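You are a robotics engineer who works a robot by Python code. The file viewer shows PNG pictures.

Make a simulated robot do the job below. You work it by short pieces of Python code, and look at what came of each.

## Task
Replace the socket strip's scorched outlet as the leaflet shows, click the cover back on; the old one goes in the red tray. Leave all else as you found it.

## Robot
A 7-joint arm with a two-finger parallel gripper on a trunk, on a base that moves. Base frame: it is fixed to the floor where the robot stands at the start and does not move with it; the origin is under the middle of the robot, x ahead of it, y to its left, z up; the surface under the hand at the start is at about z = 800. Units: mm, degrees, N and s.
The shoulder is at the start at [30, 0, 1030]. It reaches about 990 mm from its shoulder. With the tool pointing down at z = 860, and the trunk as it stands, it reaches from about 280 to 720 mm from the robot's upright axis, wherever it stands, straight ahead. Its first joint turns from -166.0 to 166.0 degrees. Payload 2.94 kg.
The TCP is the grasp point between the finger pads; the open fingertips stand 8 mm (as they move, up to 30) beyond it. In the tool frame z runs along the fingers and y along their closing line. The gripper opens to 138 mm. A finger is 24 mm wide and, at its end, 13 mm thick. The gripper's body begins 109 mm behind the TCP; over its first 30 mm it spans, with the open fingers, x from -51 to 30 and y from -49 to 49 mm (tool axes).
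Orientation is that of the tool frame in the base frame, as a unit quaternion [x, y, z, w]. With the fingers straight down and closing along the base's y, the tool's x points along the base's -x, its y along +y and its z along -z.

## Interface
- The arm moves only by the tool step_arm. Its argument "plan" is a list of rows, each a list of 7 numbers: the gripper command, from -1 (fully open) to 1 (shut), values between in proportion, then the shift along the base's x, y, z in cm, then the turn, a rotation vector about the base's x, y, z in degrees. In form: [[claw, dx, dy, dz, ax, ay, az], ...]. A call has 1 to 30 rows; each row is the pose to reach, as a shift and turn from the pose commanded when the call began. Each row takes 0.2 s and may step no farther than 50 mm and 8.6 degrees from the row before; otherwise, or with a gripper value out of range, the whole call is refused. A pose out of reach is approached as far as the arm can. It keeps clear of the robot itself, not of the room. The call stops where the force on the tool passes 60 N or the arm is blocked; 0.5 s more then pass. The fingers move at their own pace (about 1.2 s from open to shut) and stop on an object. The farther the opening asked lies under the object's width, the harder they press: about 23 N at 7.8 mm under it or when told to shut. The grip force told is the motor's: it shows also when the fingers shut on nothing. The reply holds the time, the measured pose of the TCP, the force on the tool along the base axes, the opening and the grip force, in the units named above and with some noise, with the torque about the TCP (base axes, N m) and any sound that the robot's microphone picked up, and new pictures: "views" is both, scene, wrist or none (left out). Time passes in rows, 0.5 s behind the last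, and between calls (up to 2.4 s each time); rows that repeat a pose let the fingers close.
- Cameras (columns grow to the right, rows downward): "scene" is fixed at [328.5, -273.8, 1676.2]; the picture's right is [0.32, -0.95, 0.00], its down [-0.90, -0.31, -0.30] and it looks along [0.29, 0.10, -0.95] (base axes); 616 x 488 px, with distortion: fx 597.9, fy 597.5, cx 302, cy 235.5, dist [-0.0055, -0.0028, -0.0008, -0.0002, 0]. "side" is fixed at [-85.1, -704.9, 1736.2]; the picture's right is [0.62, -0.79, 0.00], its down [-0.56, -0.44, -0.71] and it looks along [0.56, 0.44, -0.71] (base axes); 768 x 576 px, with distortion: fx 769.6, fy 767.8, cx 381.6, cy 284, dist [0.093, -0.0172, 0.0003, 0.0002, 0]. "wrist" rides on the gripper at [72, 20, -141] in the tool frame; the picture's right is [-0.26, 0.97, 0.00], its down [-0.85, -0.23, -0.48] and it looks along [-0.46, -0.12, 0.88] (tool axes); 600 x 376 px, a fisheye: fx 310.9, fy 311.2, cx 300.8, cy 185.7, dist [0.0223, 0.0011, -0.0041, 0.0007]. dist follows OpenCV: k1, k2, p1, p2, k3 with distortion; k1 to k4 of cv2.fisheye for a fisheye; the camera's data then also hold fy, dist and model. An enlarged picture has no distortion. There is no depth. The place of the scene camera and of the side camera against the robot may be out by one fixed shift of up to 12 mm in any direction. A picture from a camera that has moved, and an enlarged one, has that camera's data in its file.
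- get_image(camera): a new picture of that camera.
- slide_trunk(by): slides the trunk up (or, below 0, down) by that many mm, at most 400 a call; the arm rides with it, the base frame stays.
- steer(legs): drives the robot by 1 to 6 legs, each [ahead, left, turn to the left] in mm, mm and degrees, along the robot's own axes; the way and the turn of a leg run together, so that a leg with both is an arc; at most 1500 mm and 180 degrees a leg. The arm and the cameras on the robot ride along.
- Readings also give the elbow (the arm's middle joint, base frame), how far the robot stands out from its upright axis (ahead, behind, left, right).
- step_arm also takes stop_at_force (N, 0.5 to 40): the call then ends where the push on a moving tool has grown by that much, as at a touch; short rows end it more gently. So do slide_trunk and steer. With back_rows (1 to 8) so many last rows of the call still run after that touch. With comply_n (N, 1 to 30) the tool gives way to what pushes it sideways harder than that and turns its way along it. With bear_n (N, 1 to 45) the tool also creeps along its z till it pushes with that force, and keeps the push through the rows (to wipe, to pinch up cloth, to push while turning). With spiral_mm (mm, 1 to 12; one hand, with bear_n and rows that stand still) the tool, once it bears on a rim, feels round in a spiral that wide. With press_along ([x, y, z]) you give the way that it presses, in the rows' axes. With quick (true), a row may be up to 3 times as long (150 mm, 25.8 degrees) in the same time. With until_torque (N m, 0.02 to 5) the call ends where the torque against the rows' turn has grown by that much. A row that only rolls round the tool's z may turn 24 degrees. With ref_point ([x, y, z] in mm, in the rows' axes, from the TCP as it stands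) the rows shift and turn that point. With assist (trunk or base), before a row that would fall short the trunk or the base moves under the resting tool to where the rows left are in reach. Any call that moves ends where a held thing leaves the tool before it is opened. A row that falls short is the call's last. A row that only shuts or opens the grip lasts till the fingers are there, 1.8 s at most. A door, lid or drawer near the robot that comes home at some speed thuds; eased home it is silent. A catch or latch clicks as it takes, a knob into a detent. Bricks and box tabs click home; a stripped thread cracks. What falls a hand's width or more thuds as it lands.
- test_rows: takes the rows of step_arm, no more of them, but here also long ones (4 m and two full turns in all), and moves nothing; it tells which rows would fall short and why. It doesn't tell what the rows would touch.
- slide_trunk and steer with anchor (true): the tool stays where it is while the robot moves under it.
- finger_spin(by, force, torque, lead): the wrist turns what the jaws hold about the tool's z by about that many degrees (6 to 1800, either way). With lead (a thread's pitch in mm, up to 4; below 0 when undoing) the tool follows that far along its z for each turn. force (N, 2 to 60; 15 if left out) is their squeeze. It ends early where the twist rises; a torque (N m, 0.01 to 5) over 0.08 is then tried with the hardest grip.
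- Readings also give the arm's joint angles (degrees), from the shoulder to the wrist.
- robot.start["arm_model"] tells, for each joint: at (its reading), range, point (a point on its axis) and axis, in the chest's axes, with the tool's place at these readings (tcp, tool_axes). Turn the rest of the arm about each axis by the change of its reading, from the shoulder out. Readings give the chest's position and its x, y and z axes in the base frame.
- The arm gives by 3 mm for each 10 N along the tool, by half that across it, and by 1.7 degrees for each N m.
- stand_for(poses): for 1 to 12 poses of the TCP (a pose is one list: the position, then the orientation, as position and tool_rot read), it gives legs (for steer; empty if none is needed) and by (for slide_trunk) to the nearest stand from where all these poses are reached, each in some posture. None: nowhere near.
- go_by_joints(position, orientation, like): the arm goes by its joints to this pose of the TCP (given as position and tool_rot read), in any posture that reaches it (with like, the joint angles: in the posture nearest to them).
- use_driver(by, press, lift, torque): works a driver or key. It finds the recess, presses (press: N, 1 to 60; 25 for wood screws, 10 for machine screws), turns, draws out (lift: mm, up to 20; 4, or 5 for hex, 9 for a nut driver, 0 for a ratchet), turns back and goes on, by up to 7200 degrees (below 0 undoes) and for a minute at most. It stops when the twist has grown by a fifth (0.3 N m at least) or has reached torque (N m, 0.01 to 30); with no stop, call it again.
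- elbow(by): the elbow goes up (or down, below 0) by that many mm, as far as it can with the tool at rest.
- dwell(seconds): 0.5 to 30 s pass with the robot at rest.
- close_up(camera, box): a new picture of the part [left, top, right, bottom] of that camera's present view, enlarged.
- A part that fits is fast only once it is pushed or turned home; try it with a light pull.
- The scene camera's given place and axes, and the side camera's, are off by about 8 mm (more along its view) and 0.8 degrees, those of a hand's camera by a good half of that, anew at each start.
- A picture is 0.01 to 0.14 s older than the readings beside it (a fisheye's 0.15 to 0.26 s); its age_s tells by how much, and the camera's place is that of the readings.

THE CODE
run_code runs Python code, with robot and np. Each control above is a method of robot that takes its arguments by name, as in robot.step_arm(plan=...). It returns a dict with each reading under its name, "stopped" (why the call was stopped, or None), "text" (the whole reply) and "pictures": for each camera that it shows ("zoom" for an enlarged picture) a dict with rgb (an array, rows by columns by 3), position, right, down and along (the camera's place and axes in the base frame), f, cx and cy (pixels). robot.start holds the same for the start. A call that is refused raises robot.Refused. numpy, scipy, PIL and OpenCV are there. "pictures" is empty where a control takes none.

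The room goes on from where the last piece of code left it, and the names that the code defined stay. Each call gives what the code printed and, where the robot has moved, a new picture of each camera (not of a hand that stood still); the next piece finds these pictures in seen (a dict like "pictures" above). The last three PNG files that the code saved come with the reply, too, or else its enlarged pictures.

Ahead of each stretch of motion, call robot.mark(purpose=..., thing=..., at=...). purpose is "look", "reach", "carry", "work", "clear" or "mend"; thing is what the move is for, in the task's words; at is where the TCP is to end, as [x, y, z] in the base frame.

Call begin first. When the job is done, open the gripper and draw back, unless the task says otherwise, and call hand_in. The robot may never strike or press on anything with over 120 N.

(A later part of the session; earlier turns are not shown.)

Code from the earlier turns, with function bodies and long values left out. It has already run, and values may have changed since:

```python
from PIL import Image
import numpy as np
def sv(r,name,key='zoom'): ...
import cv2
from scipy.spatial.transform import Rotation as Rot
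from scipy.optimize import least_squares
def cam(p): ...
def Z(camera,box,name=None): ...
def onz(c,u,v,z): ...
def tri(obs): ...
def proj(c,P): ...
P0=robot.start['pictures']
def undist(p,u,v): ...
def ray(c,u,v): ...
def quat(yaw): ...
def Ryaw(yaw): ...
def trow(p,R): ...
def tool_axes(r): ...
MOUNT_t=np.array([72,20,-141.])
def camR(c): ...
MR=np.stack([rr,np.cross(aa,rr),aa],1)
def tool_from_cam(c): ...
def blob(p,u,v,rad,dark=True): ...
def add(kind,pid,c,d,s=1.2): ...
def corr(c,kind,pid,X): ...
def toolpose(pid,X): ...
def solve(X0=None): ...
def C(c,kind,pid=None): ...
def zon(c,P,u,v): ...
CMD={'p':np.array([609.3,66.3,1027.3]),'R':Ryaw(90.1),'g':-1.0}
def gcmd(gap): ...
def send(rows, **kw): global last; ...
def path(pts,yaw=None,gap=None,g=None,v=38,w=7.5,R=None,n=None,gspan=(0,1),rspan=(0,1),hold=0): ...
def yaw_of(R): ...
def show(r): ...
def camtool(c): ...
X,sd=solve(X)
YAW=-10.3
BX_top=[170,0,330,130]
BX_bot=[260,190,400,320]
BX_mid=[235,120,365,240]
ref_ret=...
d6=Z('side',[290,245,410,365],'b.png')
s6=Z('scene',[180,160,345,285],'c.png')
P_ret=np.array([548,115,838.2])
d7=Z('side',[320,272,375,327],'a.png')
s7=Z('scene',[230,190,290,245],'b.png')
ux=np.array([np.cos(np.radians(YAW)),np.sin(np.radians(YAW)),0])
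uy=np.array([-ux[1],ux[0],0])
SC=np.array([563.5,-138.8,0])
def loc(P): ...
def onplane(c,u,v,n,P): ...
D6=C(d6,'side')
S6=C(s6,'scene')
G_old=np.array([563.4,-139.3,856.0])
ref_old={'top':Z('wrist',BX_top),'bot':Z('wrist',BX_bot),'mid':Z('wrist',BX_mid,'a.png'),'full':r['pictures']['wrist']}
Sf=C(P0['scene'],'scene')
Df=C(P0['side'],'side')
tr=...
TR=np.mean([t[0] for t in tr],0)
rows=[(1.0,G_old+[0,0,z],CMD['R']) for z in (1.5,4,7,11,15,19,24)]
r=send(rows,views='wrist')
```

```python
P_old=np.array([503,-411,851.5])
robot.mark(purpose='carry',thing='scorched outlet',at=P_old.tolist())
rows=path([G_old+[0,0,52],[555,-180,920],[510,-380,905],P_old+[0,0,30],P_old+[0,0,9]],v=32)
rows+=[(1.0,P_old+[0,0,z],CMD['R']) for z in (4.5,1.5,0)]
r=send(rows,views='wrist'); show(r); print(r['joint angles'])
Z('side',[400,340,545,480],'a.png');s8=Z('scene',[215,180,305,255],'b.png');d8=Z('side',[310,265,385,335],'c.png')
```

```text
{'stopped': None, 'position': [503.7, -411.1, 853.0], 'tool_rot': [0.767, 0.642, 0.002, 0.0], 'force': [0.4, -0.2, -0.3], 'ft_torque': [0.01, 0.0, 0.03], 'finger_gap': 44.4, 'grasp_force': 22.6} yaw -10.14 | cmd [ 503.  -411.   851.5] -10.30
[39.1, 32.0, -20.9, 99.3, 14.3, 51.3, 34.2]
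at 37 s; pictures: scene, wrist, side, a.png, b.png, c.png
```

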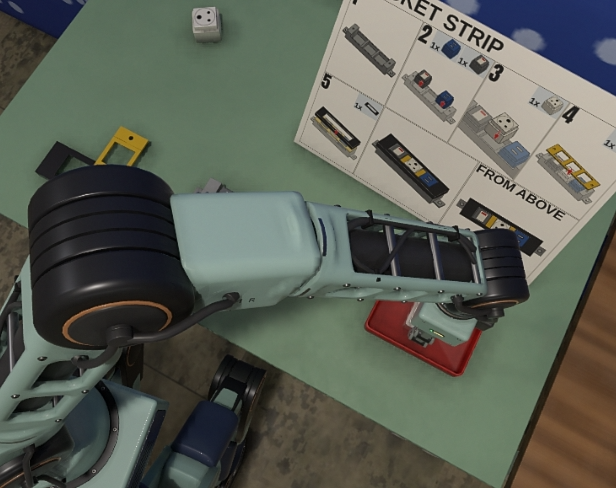

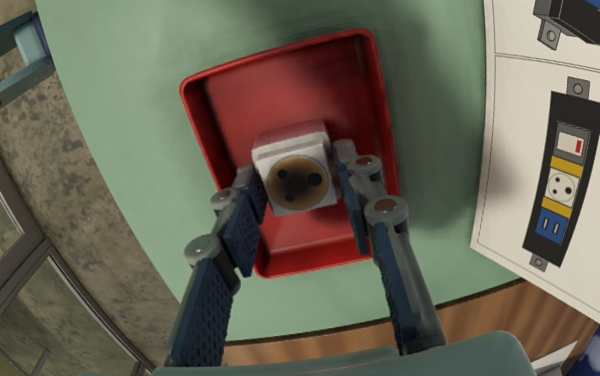

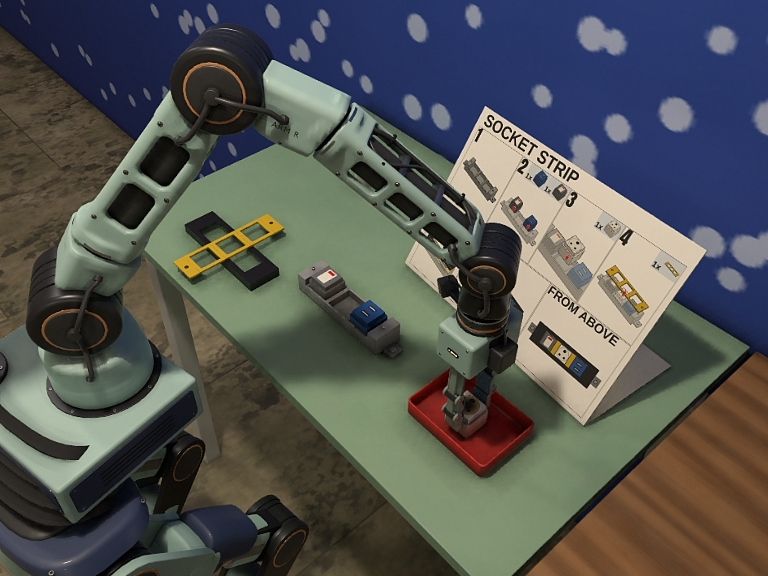

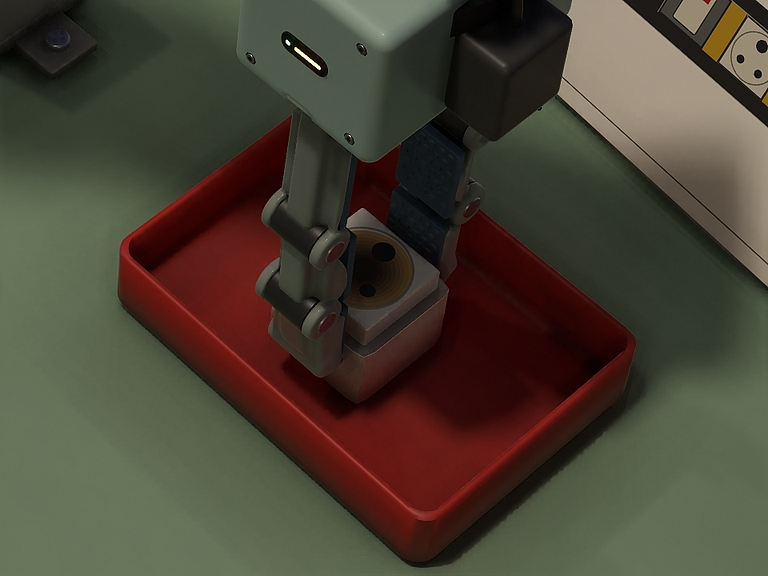

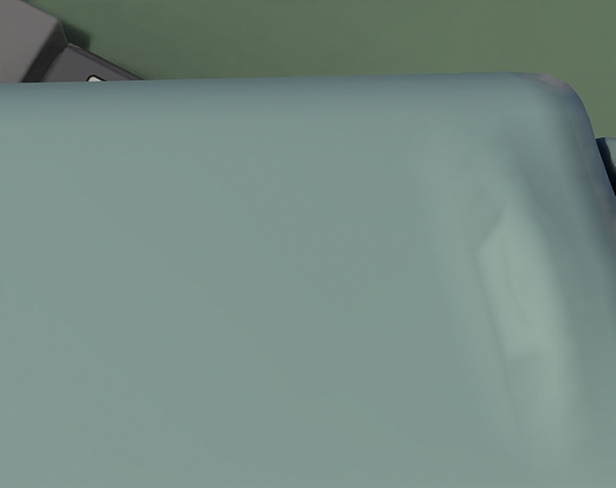

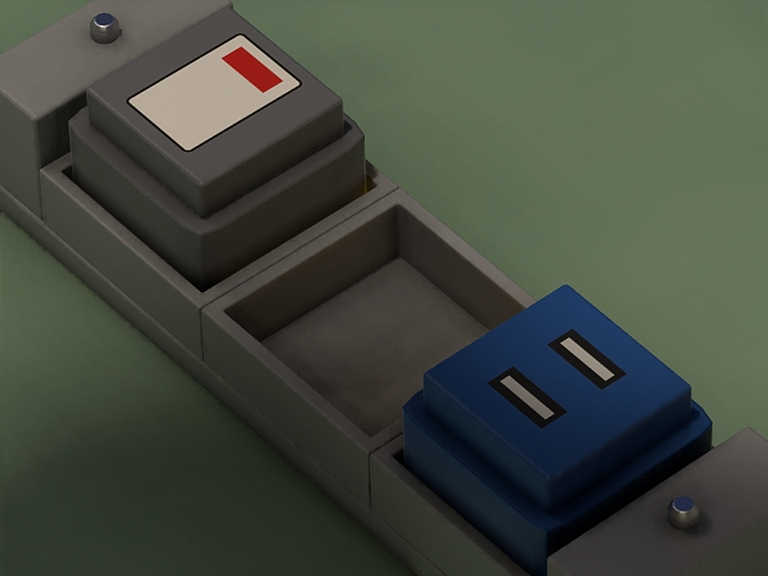

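```python
P_old=np.array([503,-411,849.8])
r=send([(1.0,P_old,CMD['R'])]); show(r)
nc=np.mean([X[k] for k in('nc1','nc2','nc3','nc4')],0); dd=X['nc1']+X['nc4']-X['nc2']-X['nc3'];de=X['nc1']+X['nc2']-X['nc3']-X['nc4']
db=X['nB']-(X['n1']+X['n2'])/2
print(nc,np.degrees(np.arctan2(dd[1],dd[0])),np.degrees(np.arctan2(de[1],de[0]))+90,np.degrees(np.arctan2(db[1],db[0])))
H_new=np.array([866,60.5,893])
rows=path([P_old+[0,0,45],[520,-340,925],[600,-70,935],[800,45,920],H_new],yaw=113.3,gap=66,v=42,w=8,rspan=(0.1,0.95),gspan=(0.2,0.6))
plan=[[float(g),*[float(x) for x in (np.array(p)-CMD['p'])/10],*[float(x) for x in (R*CMD['R'].inv()).as_rotvec(degrees=True)]] for g,p,R in rows]
print(len(rows),robot.test_rows(plan=plan)['text'])
```

```text
{'stopped': None, 'position': [503.7, -411.3, 852.8], 'tool_rot': [0.767, 0.642, 0.002, 0.001], 'force': [0.7, -0.6, 3.2], 'ft_torque': [0.0, -0.04, -0.01], 'finger_gap': 44.4, 'grasp_force': 22.5} yaw -10.14 | cmd [ 503.  -411.   849.8] -10.30
[866.71  61.06 837.51] 113.38656470355976 113.3008180725287 113.37937093220027
24 every row is in reach
at 37 s; pictures: scene, wrist, side
```

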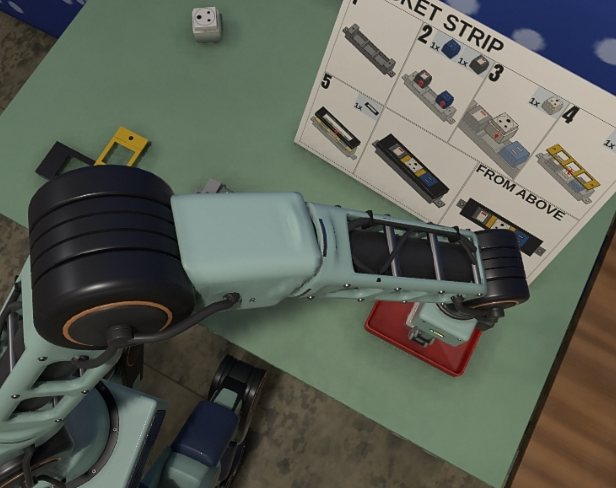

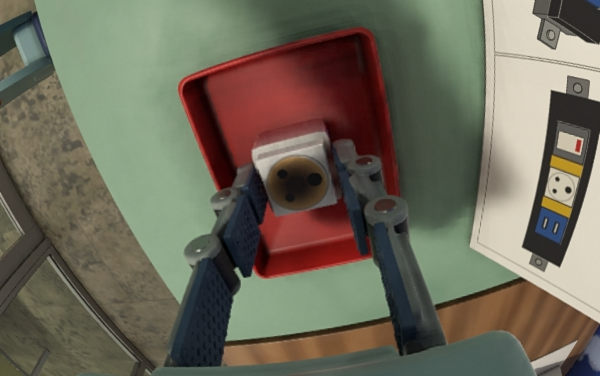

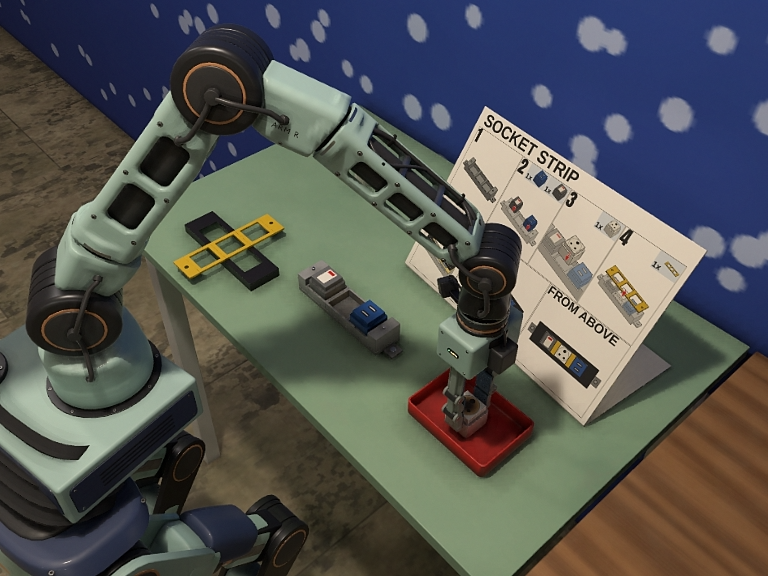

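```python
robot.mark(purpose='clear',thing='scorched outlet',at=(P_old+[0,0,45]).tolist())
r=send([(gcmd(56),P_old,CMD['R'])])
robot.mark(purpose='reach',thing='new outlet',at=H_new.tolist())
rows=path([P_old+[0,0,45],[520,-340,925],[600,-70,935],[800,45,920],H_new],yaw=113.35,gap=64,v=42,w=8,rspan=(0.1,0.95),gspan=(0.2,0.6))
r=send(rows,views='wrist'); show(r); print(camtool(r['pictures']['wrist']),r['joint angles'],r['chest position'])
n1=Z('wrist',BX_mid,'a.png');s9=Z('scene',[215,180,305,255],'b.png');Z('side',[400,340,545,480],'c.png');
```

```text
{'stopped': None, 'position': [867.7, 62.8, 893.0], 'tool_rot': [-0.202, 0.979, 0.0, -0.001], 'force': [0.5, -0.1, 0.4], 'ft_torque': [-0.01, 0.02, 0.03], 'finger_gap': 64.6, 'grasp_force': 0.0} yaw 113.32 | cmd [866.   60.5 893. ] 113.35
(array([867.51,  61.28, 891.89]), np.float64(113.15), array([-0.1 ,  0.11])) [-0.8, 53.8, 10.3, 50.5, -8.4, 76.4, -14.2] [183.6, 0.7, 1029.9]
at 43 s; pictures: scene, wrist, side, a.png, b.png, c.png
```

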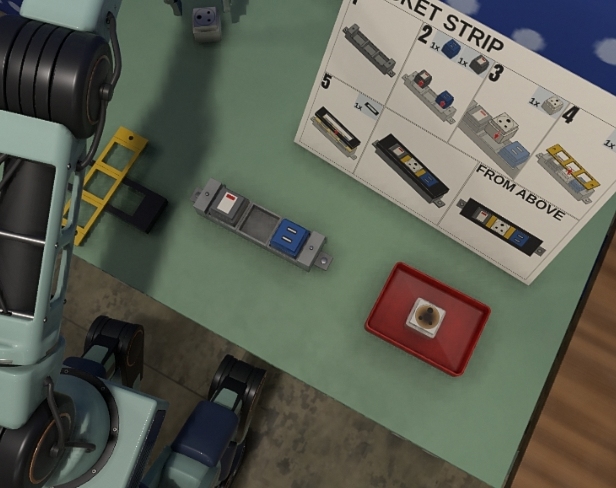

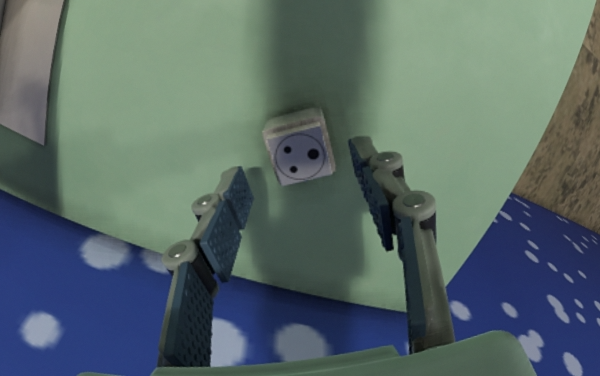

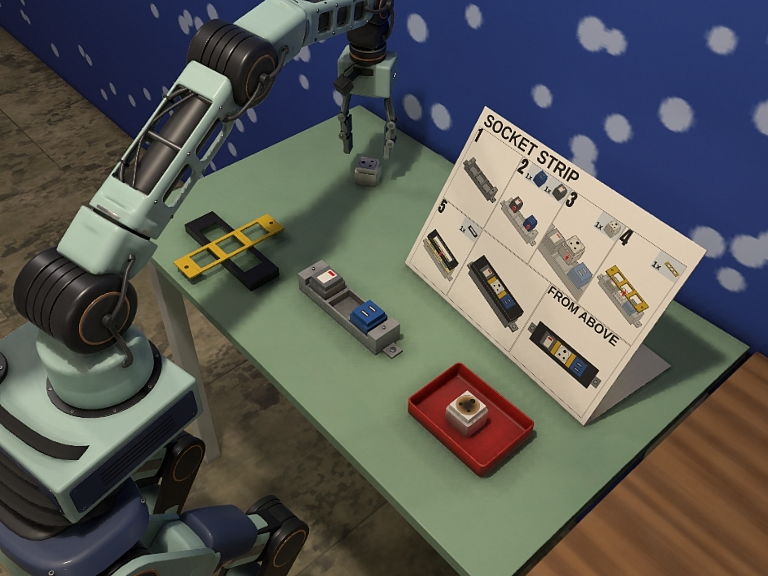

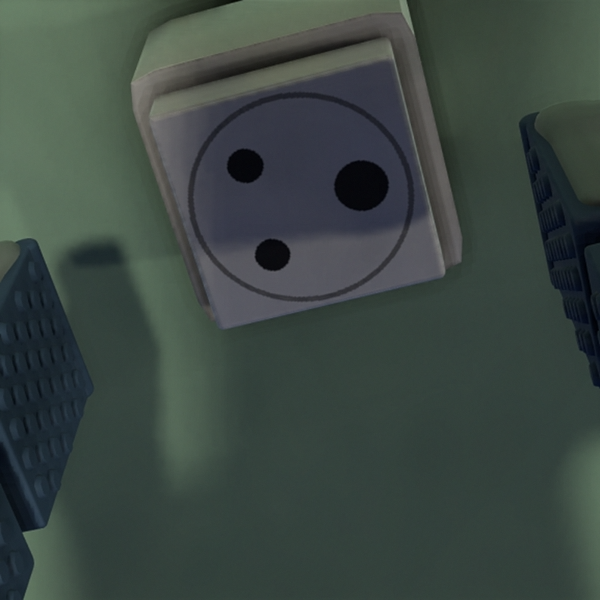

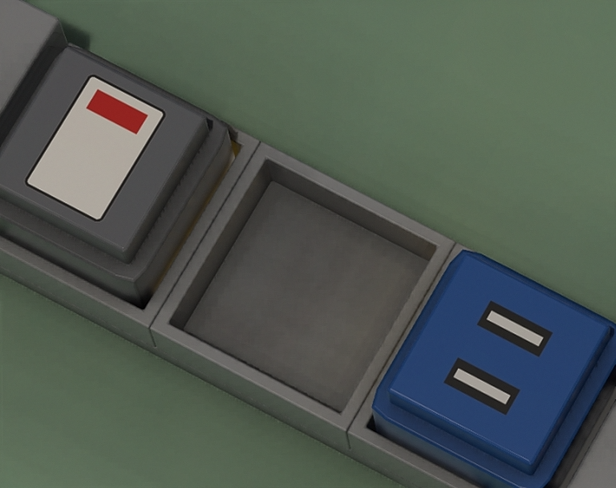

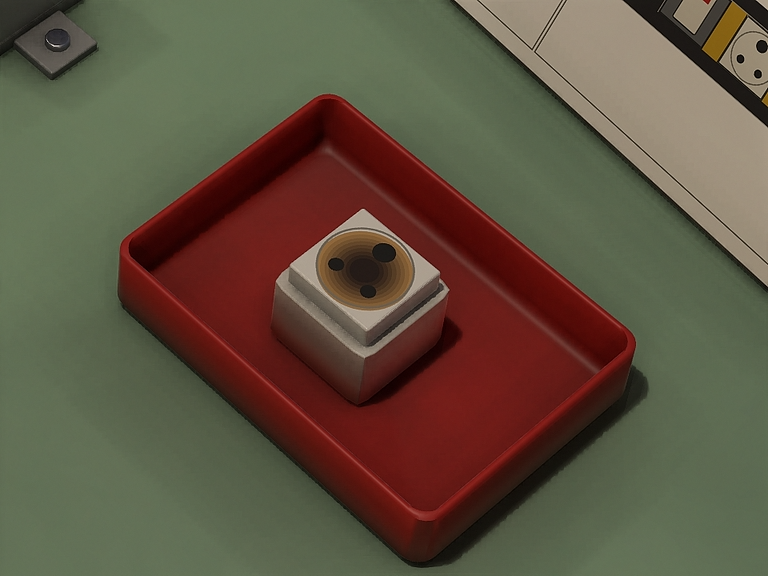

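```python
def toolcam(c):
    e=X['wrist'];t=MOUNT_t+MR@e[:3];R=MR@Rot.from_rotvec(np.radians(e[3:])).as_matrix()
    o=cam(c);o.update(position=t,right=R[:,0],down=R[:,1],along=R[:,2]);return o
def blob2(p,u,v,rad):
    im=cv2.GaussianBlur(np.asarray(p['rgb']).astype(np.float32)[...,0],(0,0),1.0)
    # fit ellipse on max gradient along rays
    for it in range(3):
        pts=[]
        for a in np.linspace(0,2*np.pi,48,endpoint=False):
            rs=np.arange(rad*0.55,rad*1.45,0.25);xs=u+rs*np.cos(a);ys=v+rs*np.sin(a)
            pr=cv2.remap(im,xs[None].astype('f4'),ys[None].astype('f4'),cv2.INTER_LINEAR)[0];g=np.gradient(pr);i=np.argmax(g);pts.append((xs[i],ys[i]))
        (u,v),ax,_=cv2.fitEllipse(np.array(pts,'f4'))
    return u,v
oh=[blob2(ref_old['mid'],*q) for q in((367,299,32),(222,275,22),(257,381,21))]
nh=[blob2(n1,*q) for q in((361,185,26),(245,165,18),(272,255,17))]
print(oh,nh)
def holes_tool(c,h,z):
    P=np.array([onz(toolcam(c),u,v,z) for u,v in h]); d=P[0]-(P[1]+P[2])/2; e=P[1]-P[2]
    return P.mean(0),np.linalg.norm(d),np.linalg.norm(e),np.degrees(np.arctan2(d[1],d[0])),np.degrees(np.arctan2(e[1],e[0]))
print('old',holes_tool(ref_old['mid'],oh,9.9))
for z in (53,54.5,56): print('new',z,holes_tool(n1,nh,z))
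```

```text
[(366.81549072265625, 299.08197021484375), (222.09103393554688, 274.9465637207031), (256.437744140625, 380.8423156738281)] [(360.9154357910156, 185.13328552246094), (244.7457275390625, 165.4353790283203), (272.1756286621094, 254.5059051513672)]
old (array([ 1.32, -1.24,  9.9 ]), np.float64(15.907315700161325), np.float64(15.064171404933228), np.float64(89.87078382691006), np.float64(0.0312346306001664))
new 53 (array([-1.66, -1.29, 53.  ]), np.float64(15.781743993519955), np.float64(14.962972005676816), np.float64(89.62028958914084), np.float64(-0.18853418692515203))
new 54.5 (array([-2.26, -1.48, 54.5 ]), np.float64(15.904575932254913), np.float64(15.079431305830768), np.float64(89.62028958914088), np.float64(-0.18853418692514498))
new 56 (array([-2.87, -1.66, 56.  ]), np.float64(16.027407870989876), np.float64(15.19589060598472), np.float64(89.62028958914088), np.float64(-0.1885341869251648))
at 43 s; pictures: none, as the robot has not moved
```

```python
G_new=H_new+CMD['R'].apply([-3.58,-0.24,44.6]); print(G_new)
robot.mark(purpose='reach',thing='new outlet',at=G_new.tolist())
rows=path([G_new+[-0.5,0,22],G_new],gap=56,yaw=113.55,v=14)
rows+=[(1.0,G_new,Ryaw(113.55))]*2
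r=send(rows,views='wrist'); show(r)
n2=Z('wrist',BX_mid,'a.png')
nh=[blob2(n2,*q) for q in((367,299,32),(222,275,22),(257,381,21))];print(nh,holes_tool(n2,nh,9.9))
```

```text
[869.38  61.7  848.4 ]
{'stopped': None, 'position': [870.6, 63.4, 849.3], 'tool_rot': [-0.205, 0.979, 0.001, -0.002], 'force': [0.3, 0.8, 0.3], 'ft_torque': [0.02, 0.0, -0.01], 'finger_gap': 44.4, 'grasp_force': 23.0} yaw 113.65 | cmd [869.38  61.7  848.4 ] 113.55
['mean force: [-0.1, 0.32, 0.23]']
[(365.9727478027344, 294.375732421875), (221.9095916748047, 270.7074890136719), (256.3918762207031, 376.04779052734375)] (array([ 1.94, -1.12,  9.9 ]), np.float64(15.79971137733721), np.float64(14.945204594406592), np.float64(89.73252587618822), np.float64(-0.13510060223732387))
at 45 s; pictures: scene, wrist, side, a.png
```

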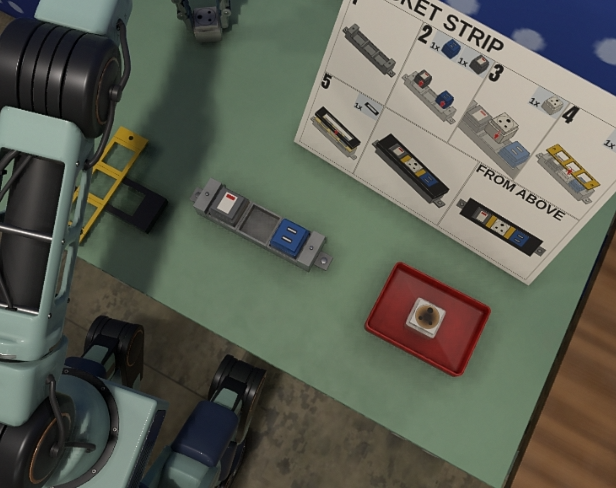

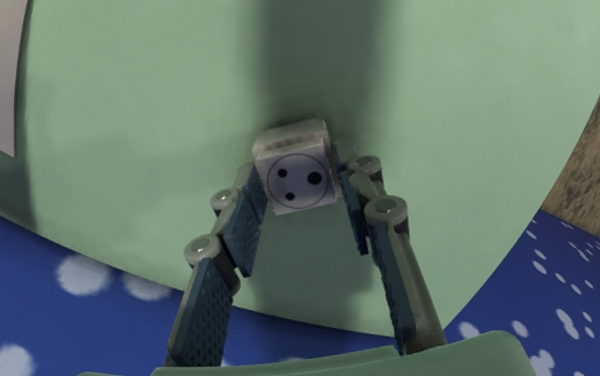

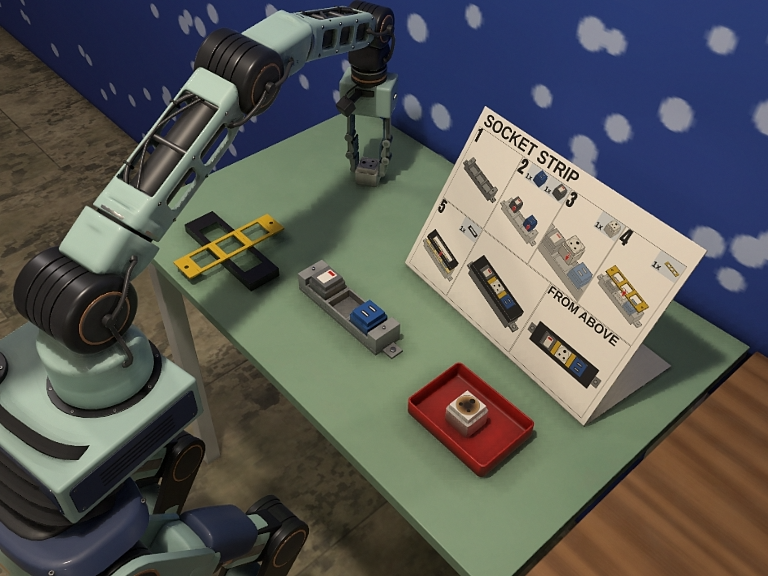

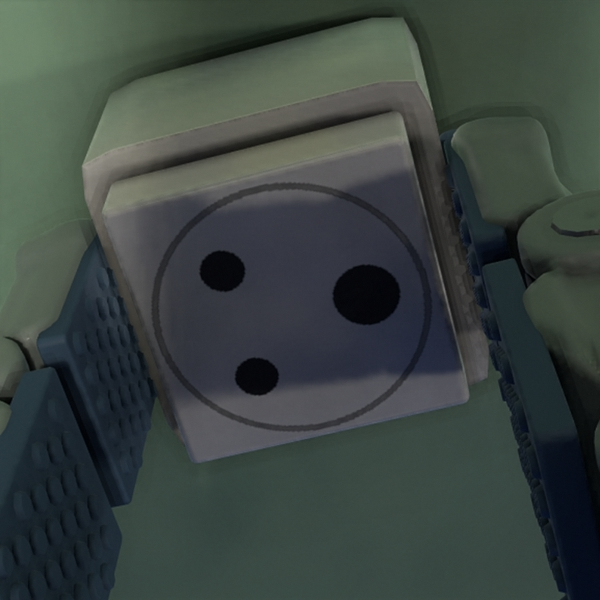

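```python
robot.mark(purpose='carry',thing='new outlet',at=(G_old+[0,0,1]).tolist())
rows=path([G_new+[0,0,30],[800,45,915],[600,-110,925],G_old+[0,0,58],G_old+[0,0,24]],yaw=YAW,v=32,w=8,rspan=(0.05,0.86))
print(len(rows))
r=send(rows,views='wrist'); show(r)
n3=Z('wrist',BX_mid,'a.png');Z('side',[290,235,400,335],'b.png')
A=np.asarray(ref_old['up']['rgb']).astype('uint8');B=np.asarray(n3['rgb']).astype('uint8')
def shift(A,B,box,m=25):
    l,t,rr_,b=box; g=lambda I:cv2.GaussianBlur(cv2.cvtColor(I,cv2.COLOR_RGB2GRAY),(0,0),1).astype('f4')
    a=g(A);bb=cv2.copyMakeBorder(g(B),m,m,m,m,cv2.BORDER_REPLICATE)
    s=cv2.matchTemplate(bb[t:b+2*m,l:rr_+2*m],a[t:b,l:rr_],cv2.TM_CCOEFF_NORMED);j,i=np.unravel_index(s.argmax(),s.shape)
    f=lambda p:0.5*(p[0]-p[2])/(p[0]-2*p[1]+p[2]) if len(p)==3 else 0
    return np.array([i-m+f(s[j,i-1:i+2]),j-m+f(s[j-1:j+2,i])]),round(float(s.max()),3)
print('usb',shift(A,B,(295,490,475,585)))
Image.fromarray(((A.astype(int)+B)//2).astype('uint8')).save('c.png')
```

```text
24
{'stopped': None, 'position': [564.1, -139.2, 880.2], 'tool_rot': [0.768, 0.64, 0.0, -0.002], 'force': [0.0, -0.8, -0.8], 'ft_torque': [-0.03, 0.02, -0.02], 'finger_gap': 44.4, 'grasp_force': 22.6} yaw -10.39 | cmd [ 563.4 -139.3  880. ] -10.30
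usb (array([ -1.1 , -15.14]), 0.993)
at 50 s; pictures: scene, wrist, side, a.png, b.png, c.png
```

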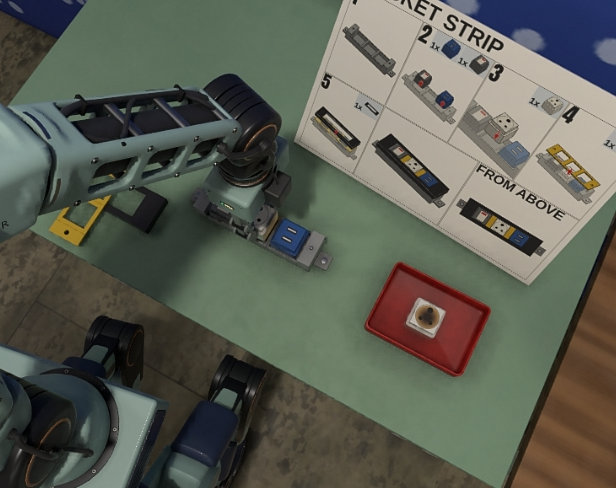

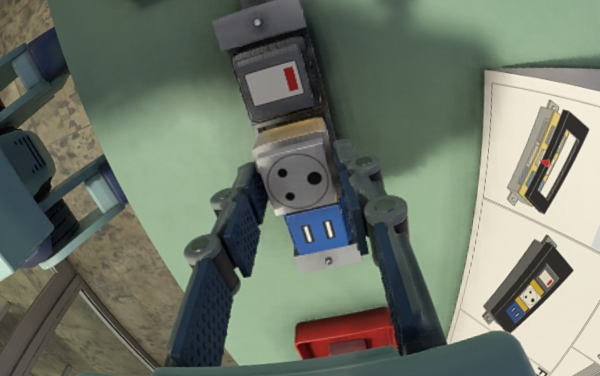

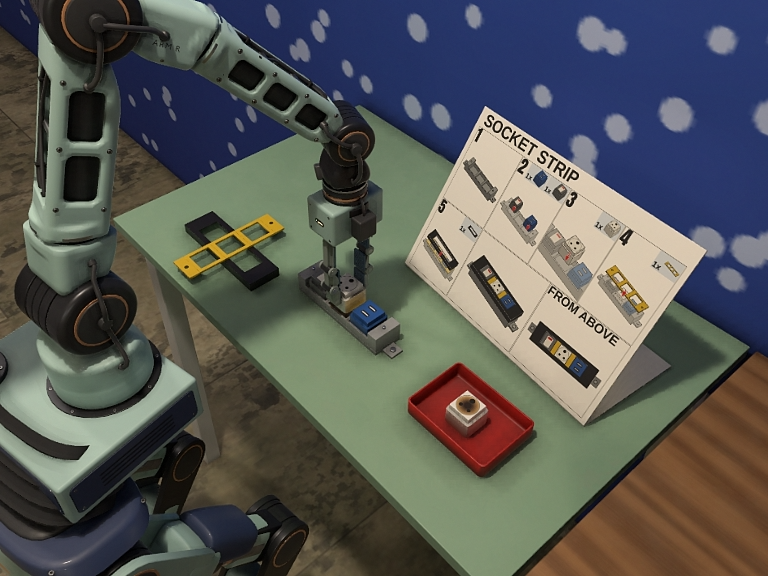

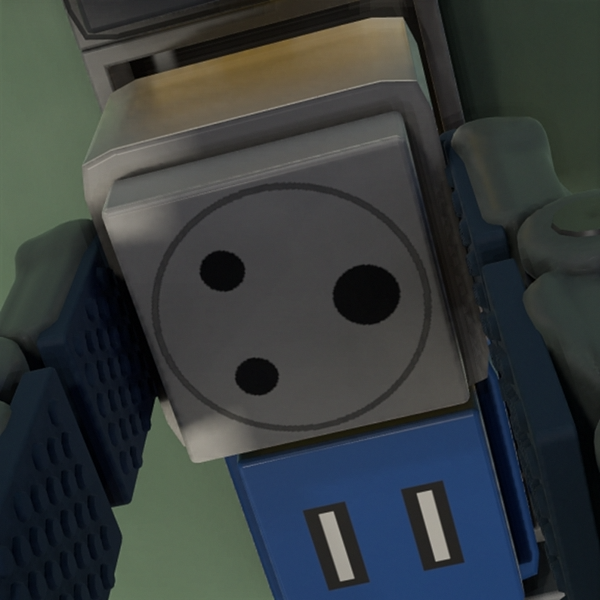

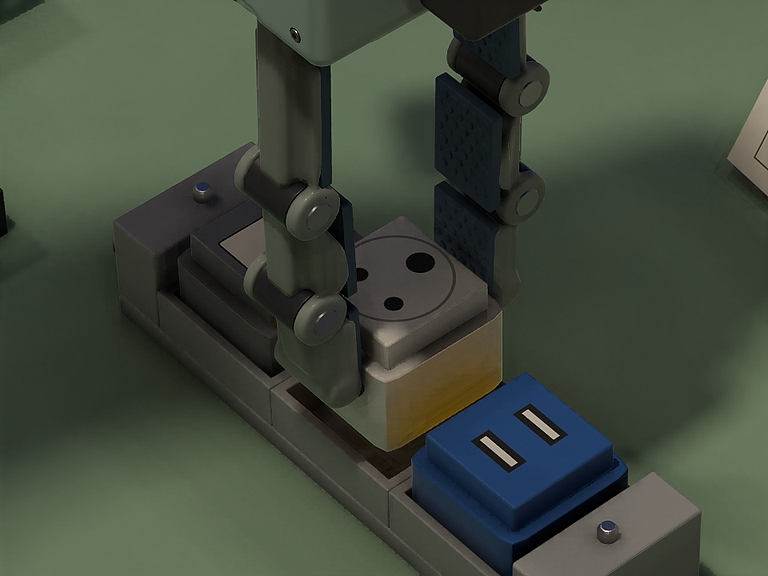

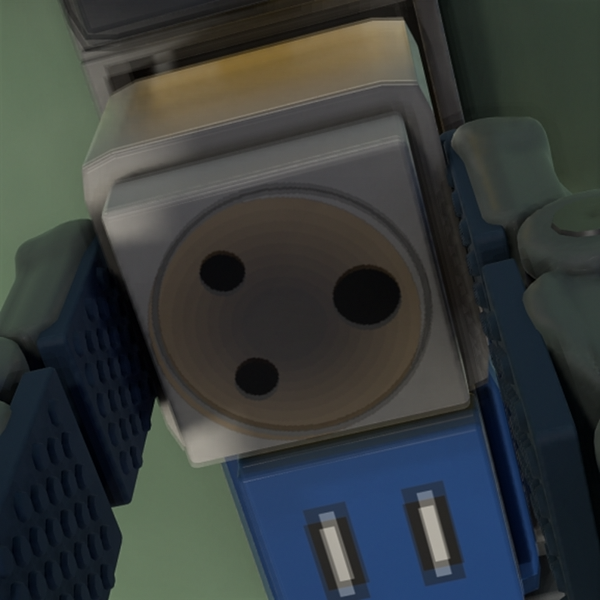

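```python
cur={'top':Z('wrist',BX_top),'bot':Z('wrist',BX_bot),'mid':n3}
def mont(ims,name):
    Image.fromarray(np.concatenate([np.asarray(i['rgb'] if isinstance(i,dict) else i).astype('uint8') for i in ims],1)).save(name)
mont([ref_old['top'],cur['top']],'a.png');mont([ref_old['bot'],cur['bot']],'b.png')
s10=Z('scene',[230,190,290,245],'c.png');d10=Z('side',[320,262,375,317])
```

```text
at 50 s; pictures: a.png, b.png, c.png
```

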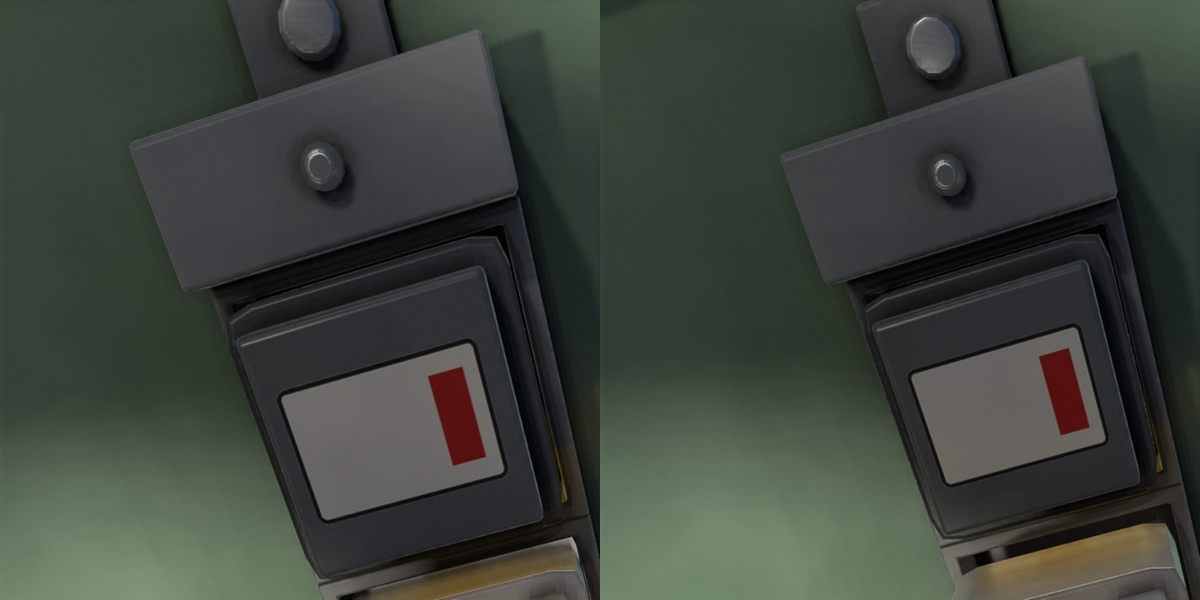

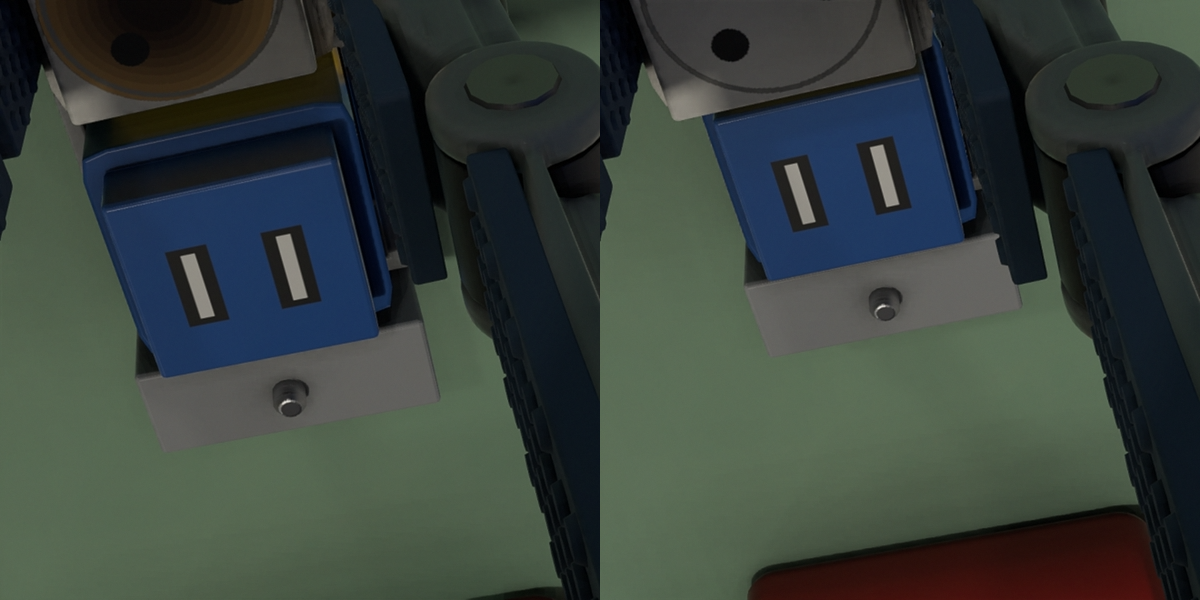

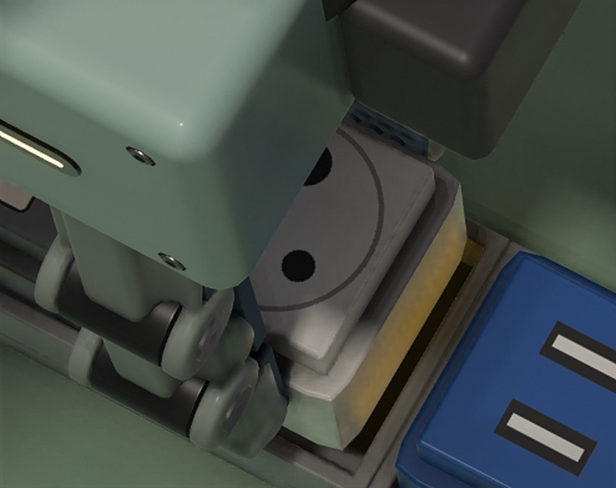

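```python
def cen(p,u,v,kind,rad=70):
    im=np.asarray(p['rgb']).astype(float)
    s=(im[...,0]-im[...,1]) if kind=='red' else im.min(2)
    u=int(u);v=int(v);c=np.median(s[v-2:v+3,u-2:u+3])
    m=(s>c*(0.5 if kind=='red' else 0.62)).astype('uint8');n,l=cv2.connectedComponents(m);yy,xx=np.nonzero(l==l[v,u]);return (xx.mean(),yy.mean())
def feats(top,bot,g):
    return [(top,'red',cen(top,*g['red'],'red')),(bot,'u1',cen(bot,*g['u1'],'w')),(bot,'u2',cen(bot,*g['u2'],'w'))]+[(top,k,g[k]) for k in('pL','scL','bNL','bFL') if k in g]+[(bot,k,g[k]) for k in('pR','bNR','bFR') if k in g]
F0=feats(ref_old['top'],ref_old['bot'],dict(red=(457,416),u1=(291,266),u2=(197,285),pL=(318.5,164),pR=(291,408.5),bNL=(130,146),bFL=(481,30),bNR=(165,452),bFR=(440,400)))
F1=feats(cur['top'],cur['bot'],dict(red=(464,392),u1=(283,175),u2=(200,194),pL=(344,173),pR=(285,312.5),bNL=(181,158),bFL=(484,56),bNR=(171,357),bFR=(422,308)))
# strip points in the reference tool frame (old outlet seated): depth from known heights
ZT=856.4
H=dict(red=846.6,u1=846.6,u2=846.6,pL=840.6,pR=840.6,bNL=837,bFL=837,bNR=837,bFR=837)
MP={k:onz(toolcam(c),*uv,ZT-H[k]) for c,k,uv in F0}
print({k:v.round(1).tolist() for k,v in MP.items()})
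def pnp(F,x0,tilt_sd=0.3):
    def res(x):
        Rr=Rot.from_rotvec(np.radians(x[3:])); r=[]
        for c,k,uv in F: r+=list((proj(toolcam(c),Rr.apply(MP[k])+x[:3])-uv)/(0.4 if k in('red','u1','u2') else 1.0))
        return np.r_[r,x[3:5]/tilt_sd]
    s=least_squares(res,x0);return s.x,np.sqrt(np.diag(np.linalg.inv(s.jac.T@s.jac))),s.cost
x,e,cst=pnp(F1,[0,0,24,0,0,0]);print(x,e,cst)
Rr=Rot.from_rotvec(np.radians(x[3:]))
print('outlet bottom centre in ref frame',Rr.inv().apply(np.array([0.15,0,50])-x[:3]),' top',Rr.inv().apply(np.array([0.15,0,11])-x[:3]))
S7=C(s7,'scene');S10=C(s10,'scene');D7=C(d7,'side');D10=C(d10,'side')
mont([d7,d10],'a.png')
a=blob2(s7,310,307,16);b=blob2(s10,298,266,16)
print(loc(onz(S7,*a,846.4)),[loc(onz(S10,*b,z)) for z in(868.5,869.5)])
```

```text
{'red': [53.5, 9.4, 9.8], 'u1': [-50.4, 7.2, 9.8], 'u2': [-50.4, -8.0, 9.8], 'pL': [89.4, -0.3, 15.8], 'bNL': [98.5, -25.6, 19.4], 'bFL': [98.6, 25.2, 19.4], 'pR': [-86.6, -0.2, 15.8], 'bNR': [-95.3, -25.4, 19.4], 'bFR': [-95.0, 25.4, 19.4]}
[-0.15  0.39 23.94 -0.26  0.02 -0.27] [0.06 0.06 0.13 0.2  0.1  0.03] 2.2818006149608236
outlet bottom centre in ref frame [ 0.29 -0.51 26.06]  top [  0.31  -0.33 -12.94]
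[ -6.45  -7.14 846.4 ] [array([ -6.69,  -6.73, 868.5 ]), array([ -6.94,  -6.95, 869.5 ])]
at 50 s; pictures: a.png
```

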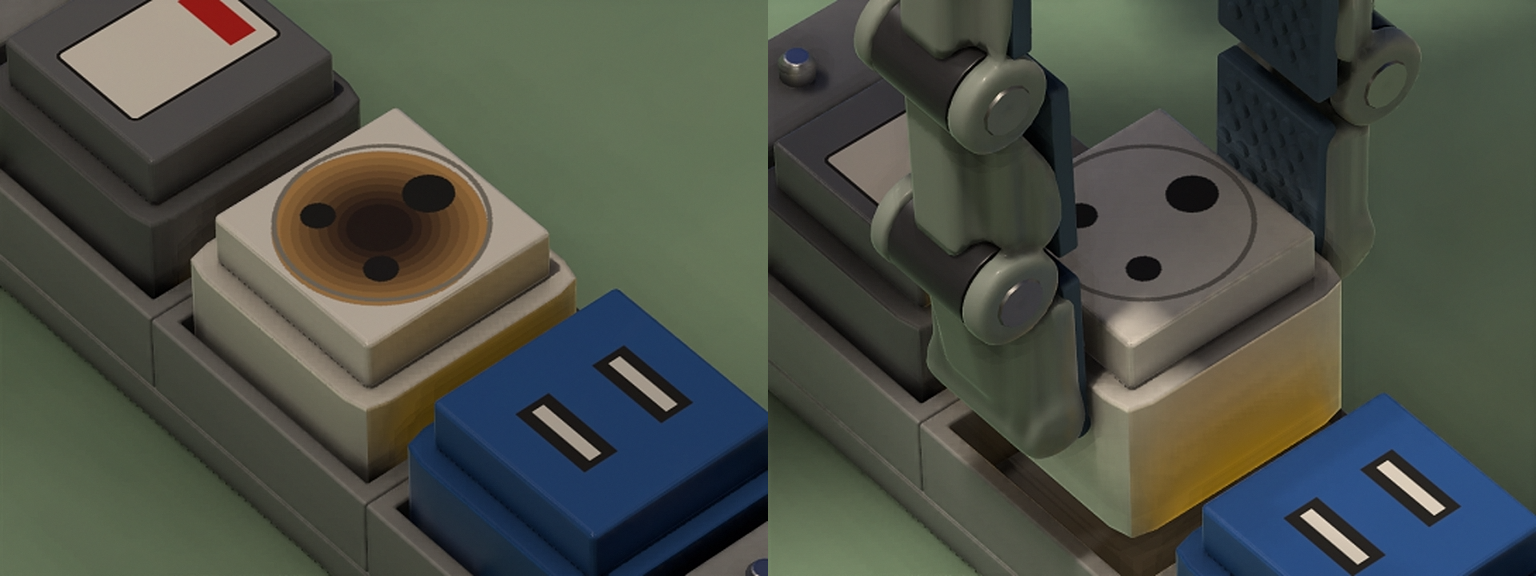

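```python
G_in=G_old+ux*0.35-uy*0.1+[0,0,0.5]
robot.mark(purpose='work',thing='new outlet',at=G_in.tolist())
rows=[(1.0,G_in+[0,0,z],Ryaw(-10.25)) for z in (20,17,14,10,6,3,1,0)]
r=send(rows,views='wrist',stop_at_force=8); show(r)
n4=Z('wrist',BX_mid);mont([ref_old['mid'],n4],'a.png');Z('side',[290,235,400,335],'b.png');
```

```text
{'stopped': None, 'position': [563.7, -138.5, 858.4], 'tool_rot': [0.768, 0.64, 0.0, -0.001], 'force': [-0.5, -1.2, -1.2], 'ft_torque': [-0.01, -0.01, 0.04], 'finger_gap': 44.4, 'grasp_force': 22.6} yaw -10.39 | cmd [ 563.73 -139.46  856.5 ] -10.25
at 52 s; pictures: scene, wrist, side, a.png, b.png
```

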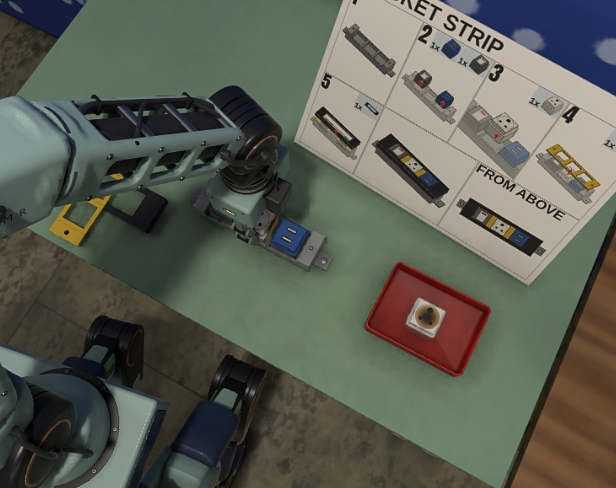

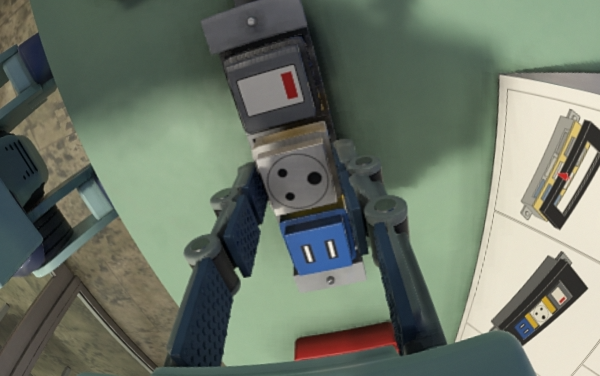

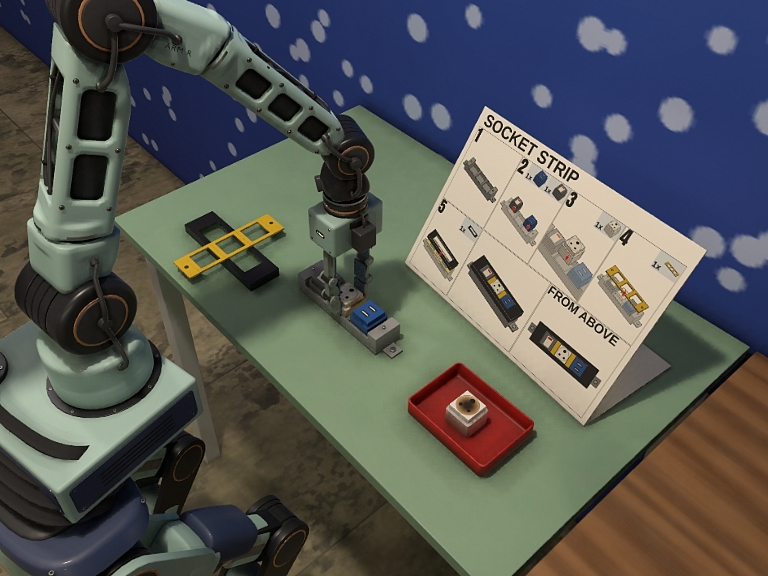

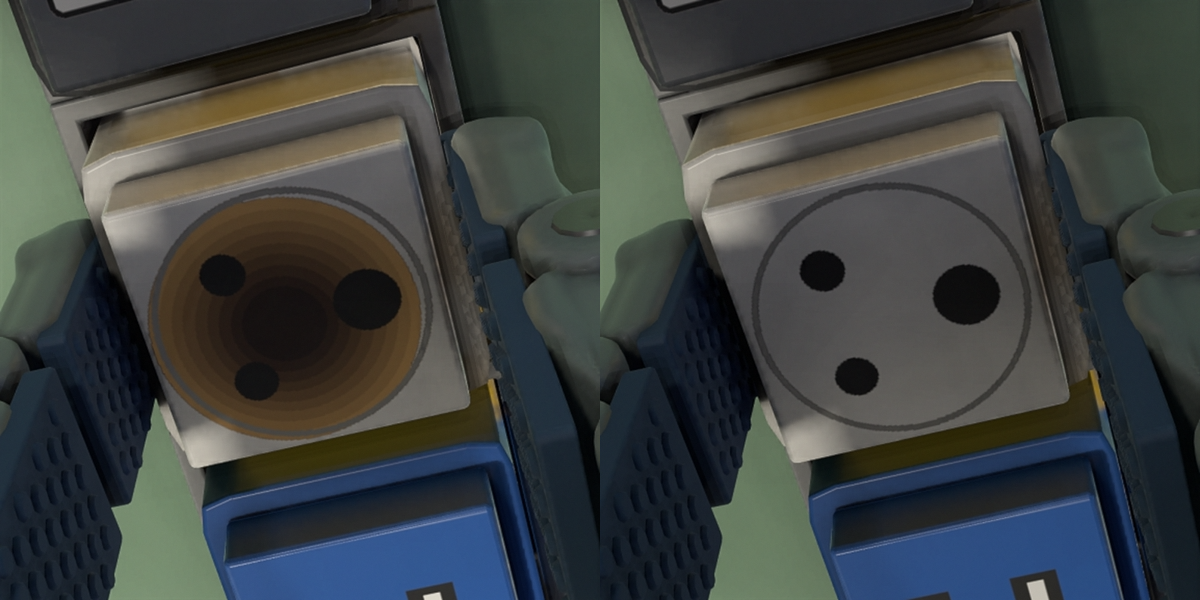

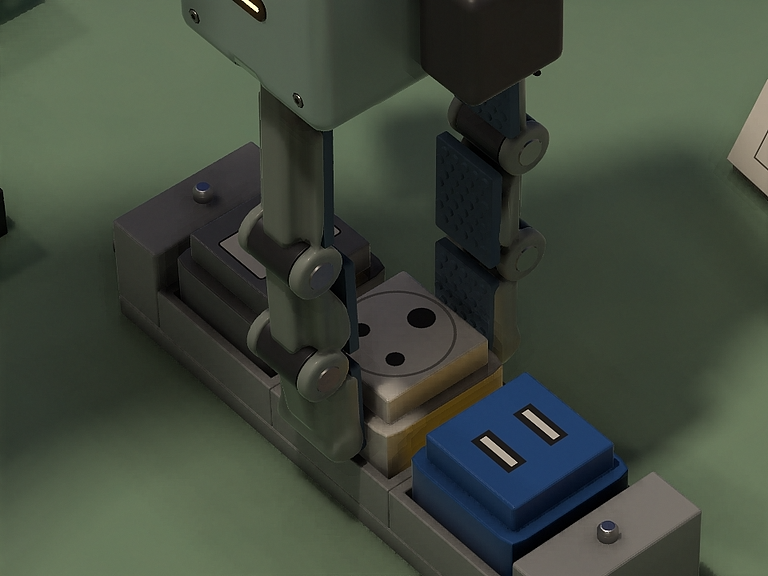

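```python
G_in2=G_in+ux*0.55+[0,0,-2.4]
r=send([(1.0,G_in+ux*0.55+[0,0,-0.6],CMD['R']),(1.0,G_in2,CMD['R'])],views='wrist'); show(r)
n4=Z('wrist',BX_mid);mont([ref_old['mid'],n4],'a.png');Z('side',[290,235,400,335],'b.png');
```

```text
{'stopped': None, 'position': [564.1, -138.6, 858.2], 'tool_rot': [0.768, 0.64, 0.0, -0.001], 'force': [-2.2, -1.0, 5.4], 'ft_torque': [0.03, -0.01, -0.01], 'finger_gap': 44.4, 'grasp_force': 23.1} yaw -10.39 | cmd [ 564.27 -139.56  854.1 ] -10.25
at 53 s; pictures: scene, wrist, side, a.png, b.png
```

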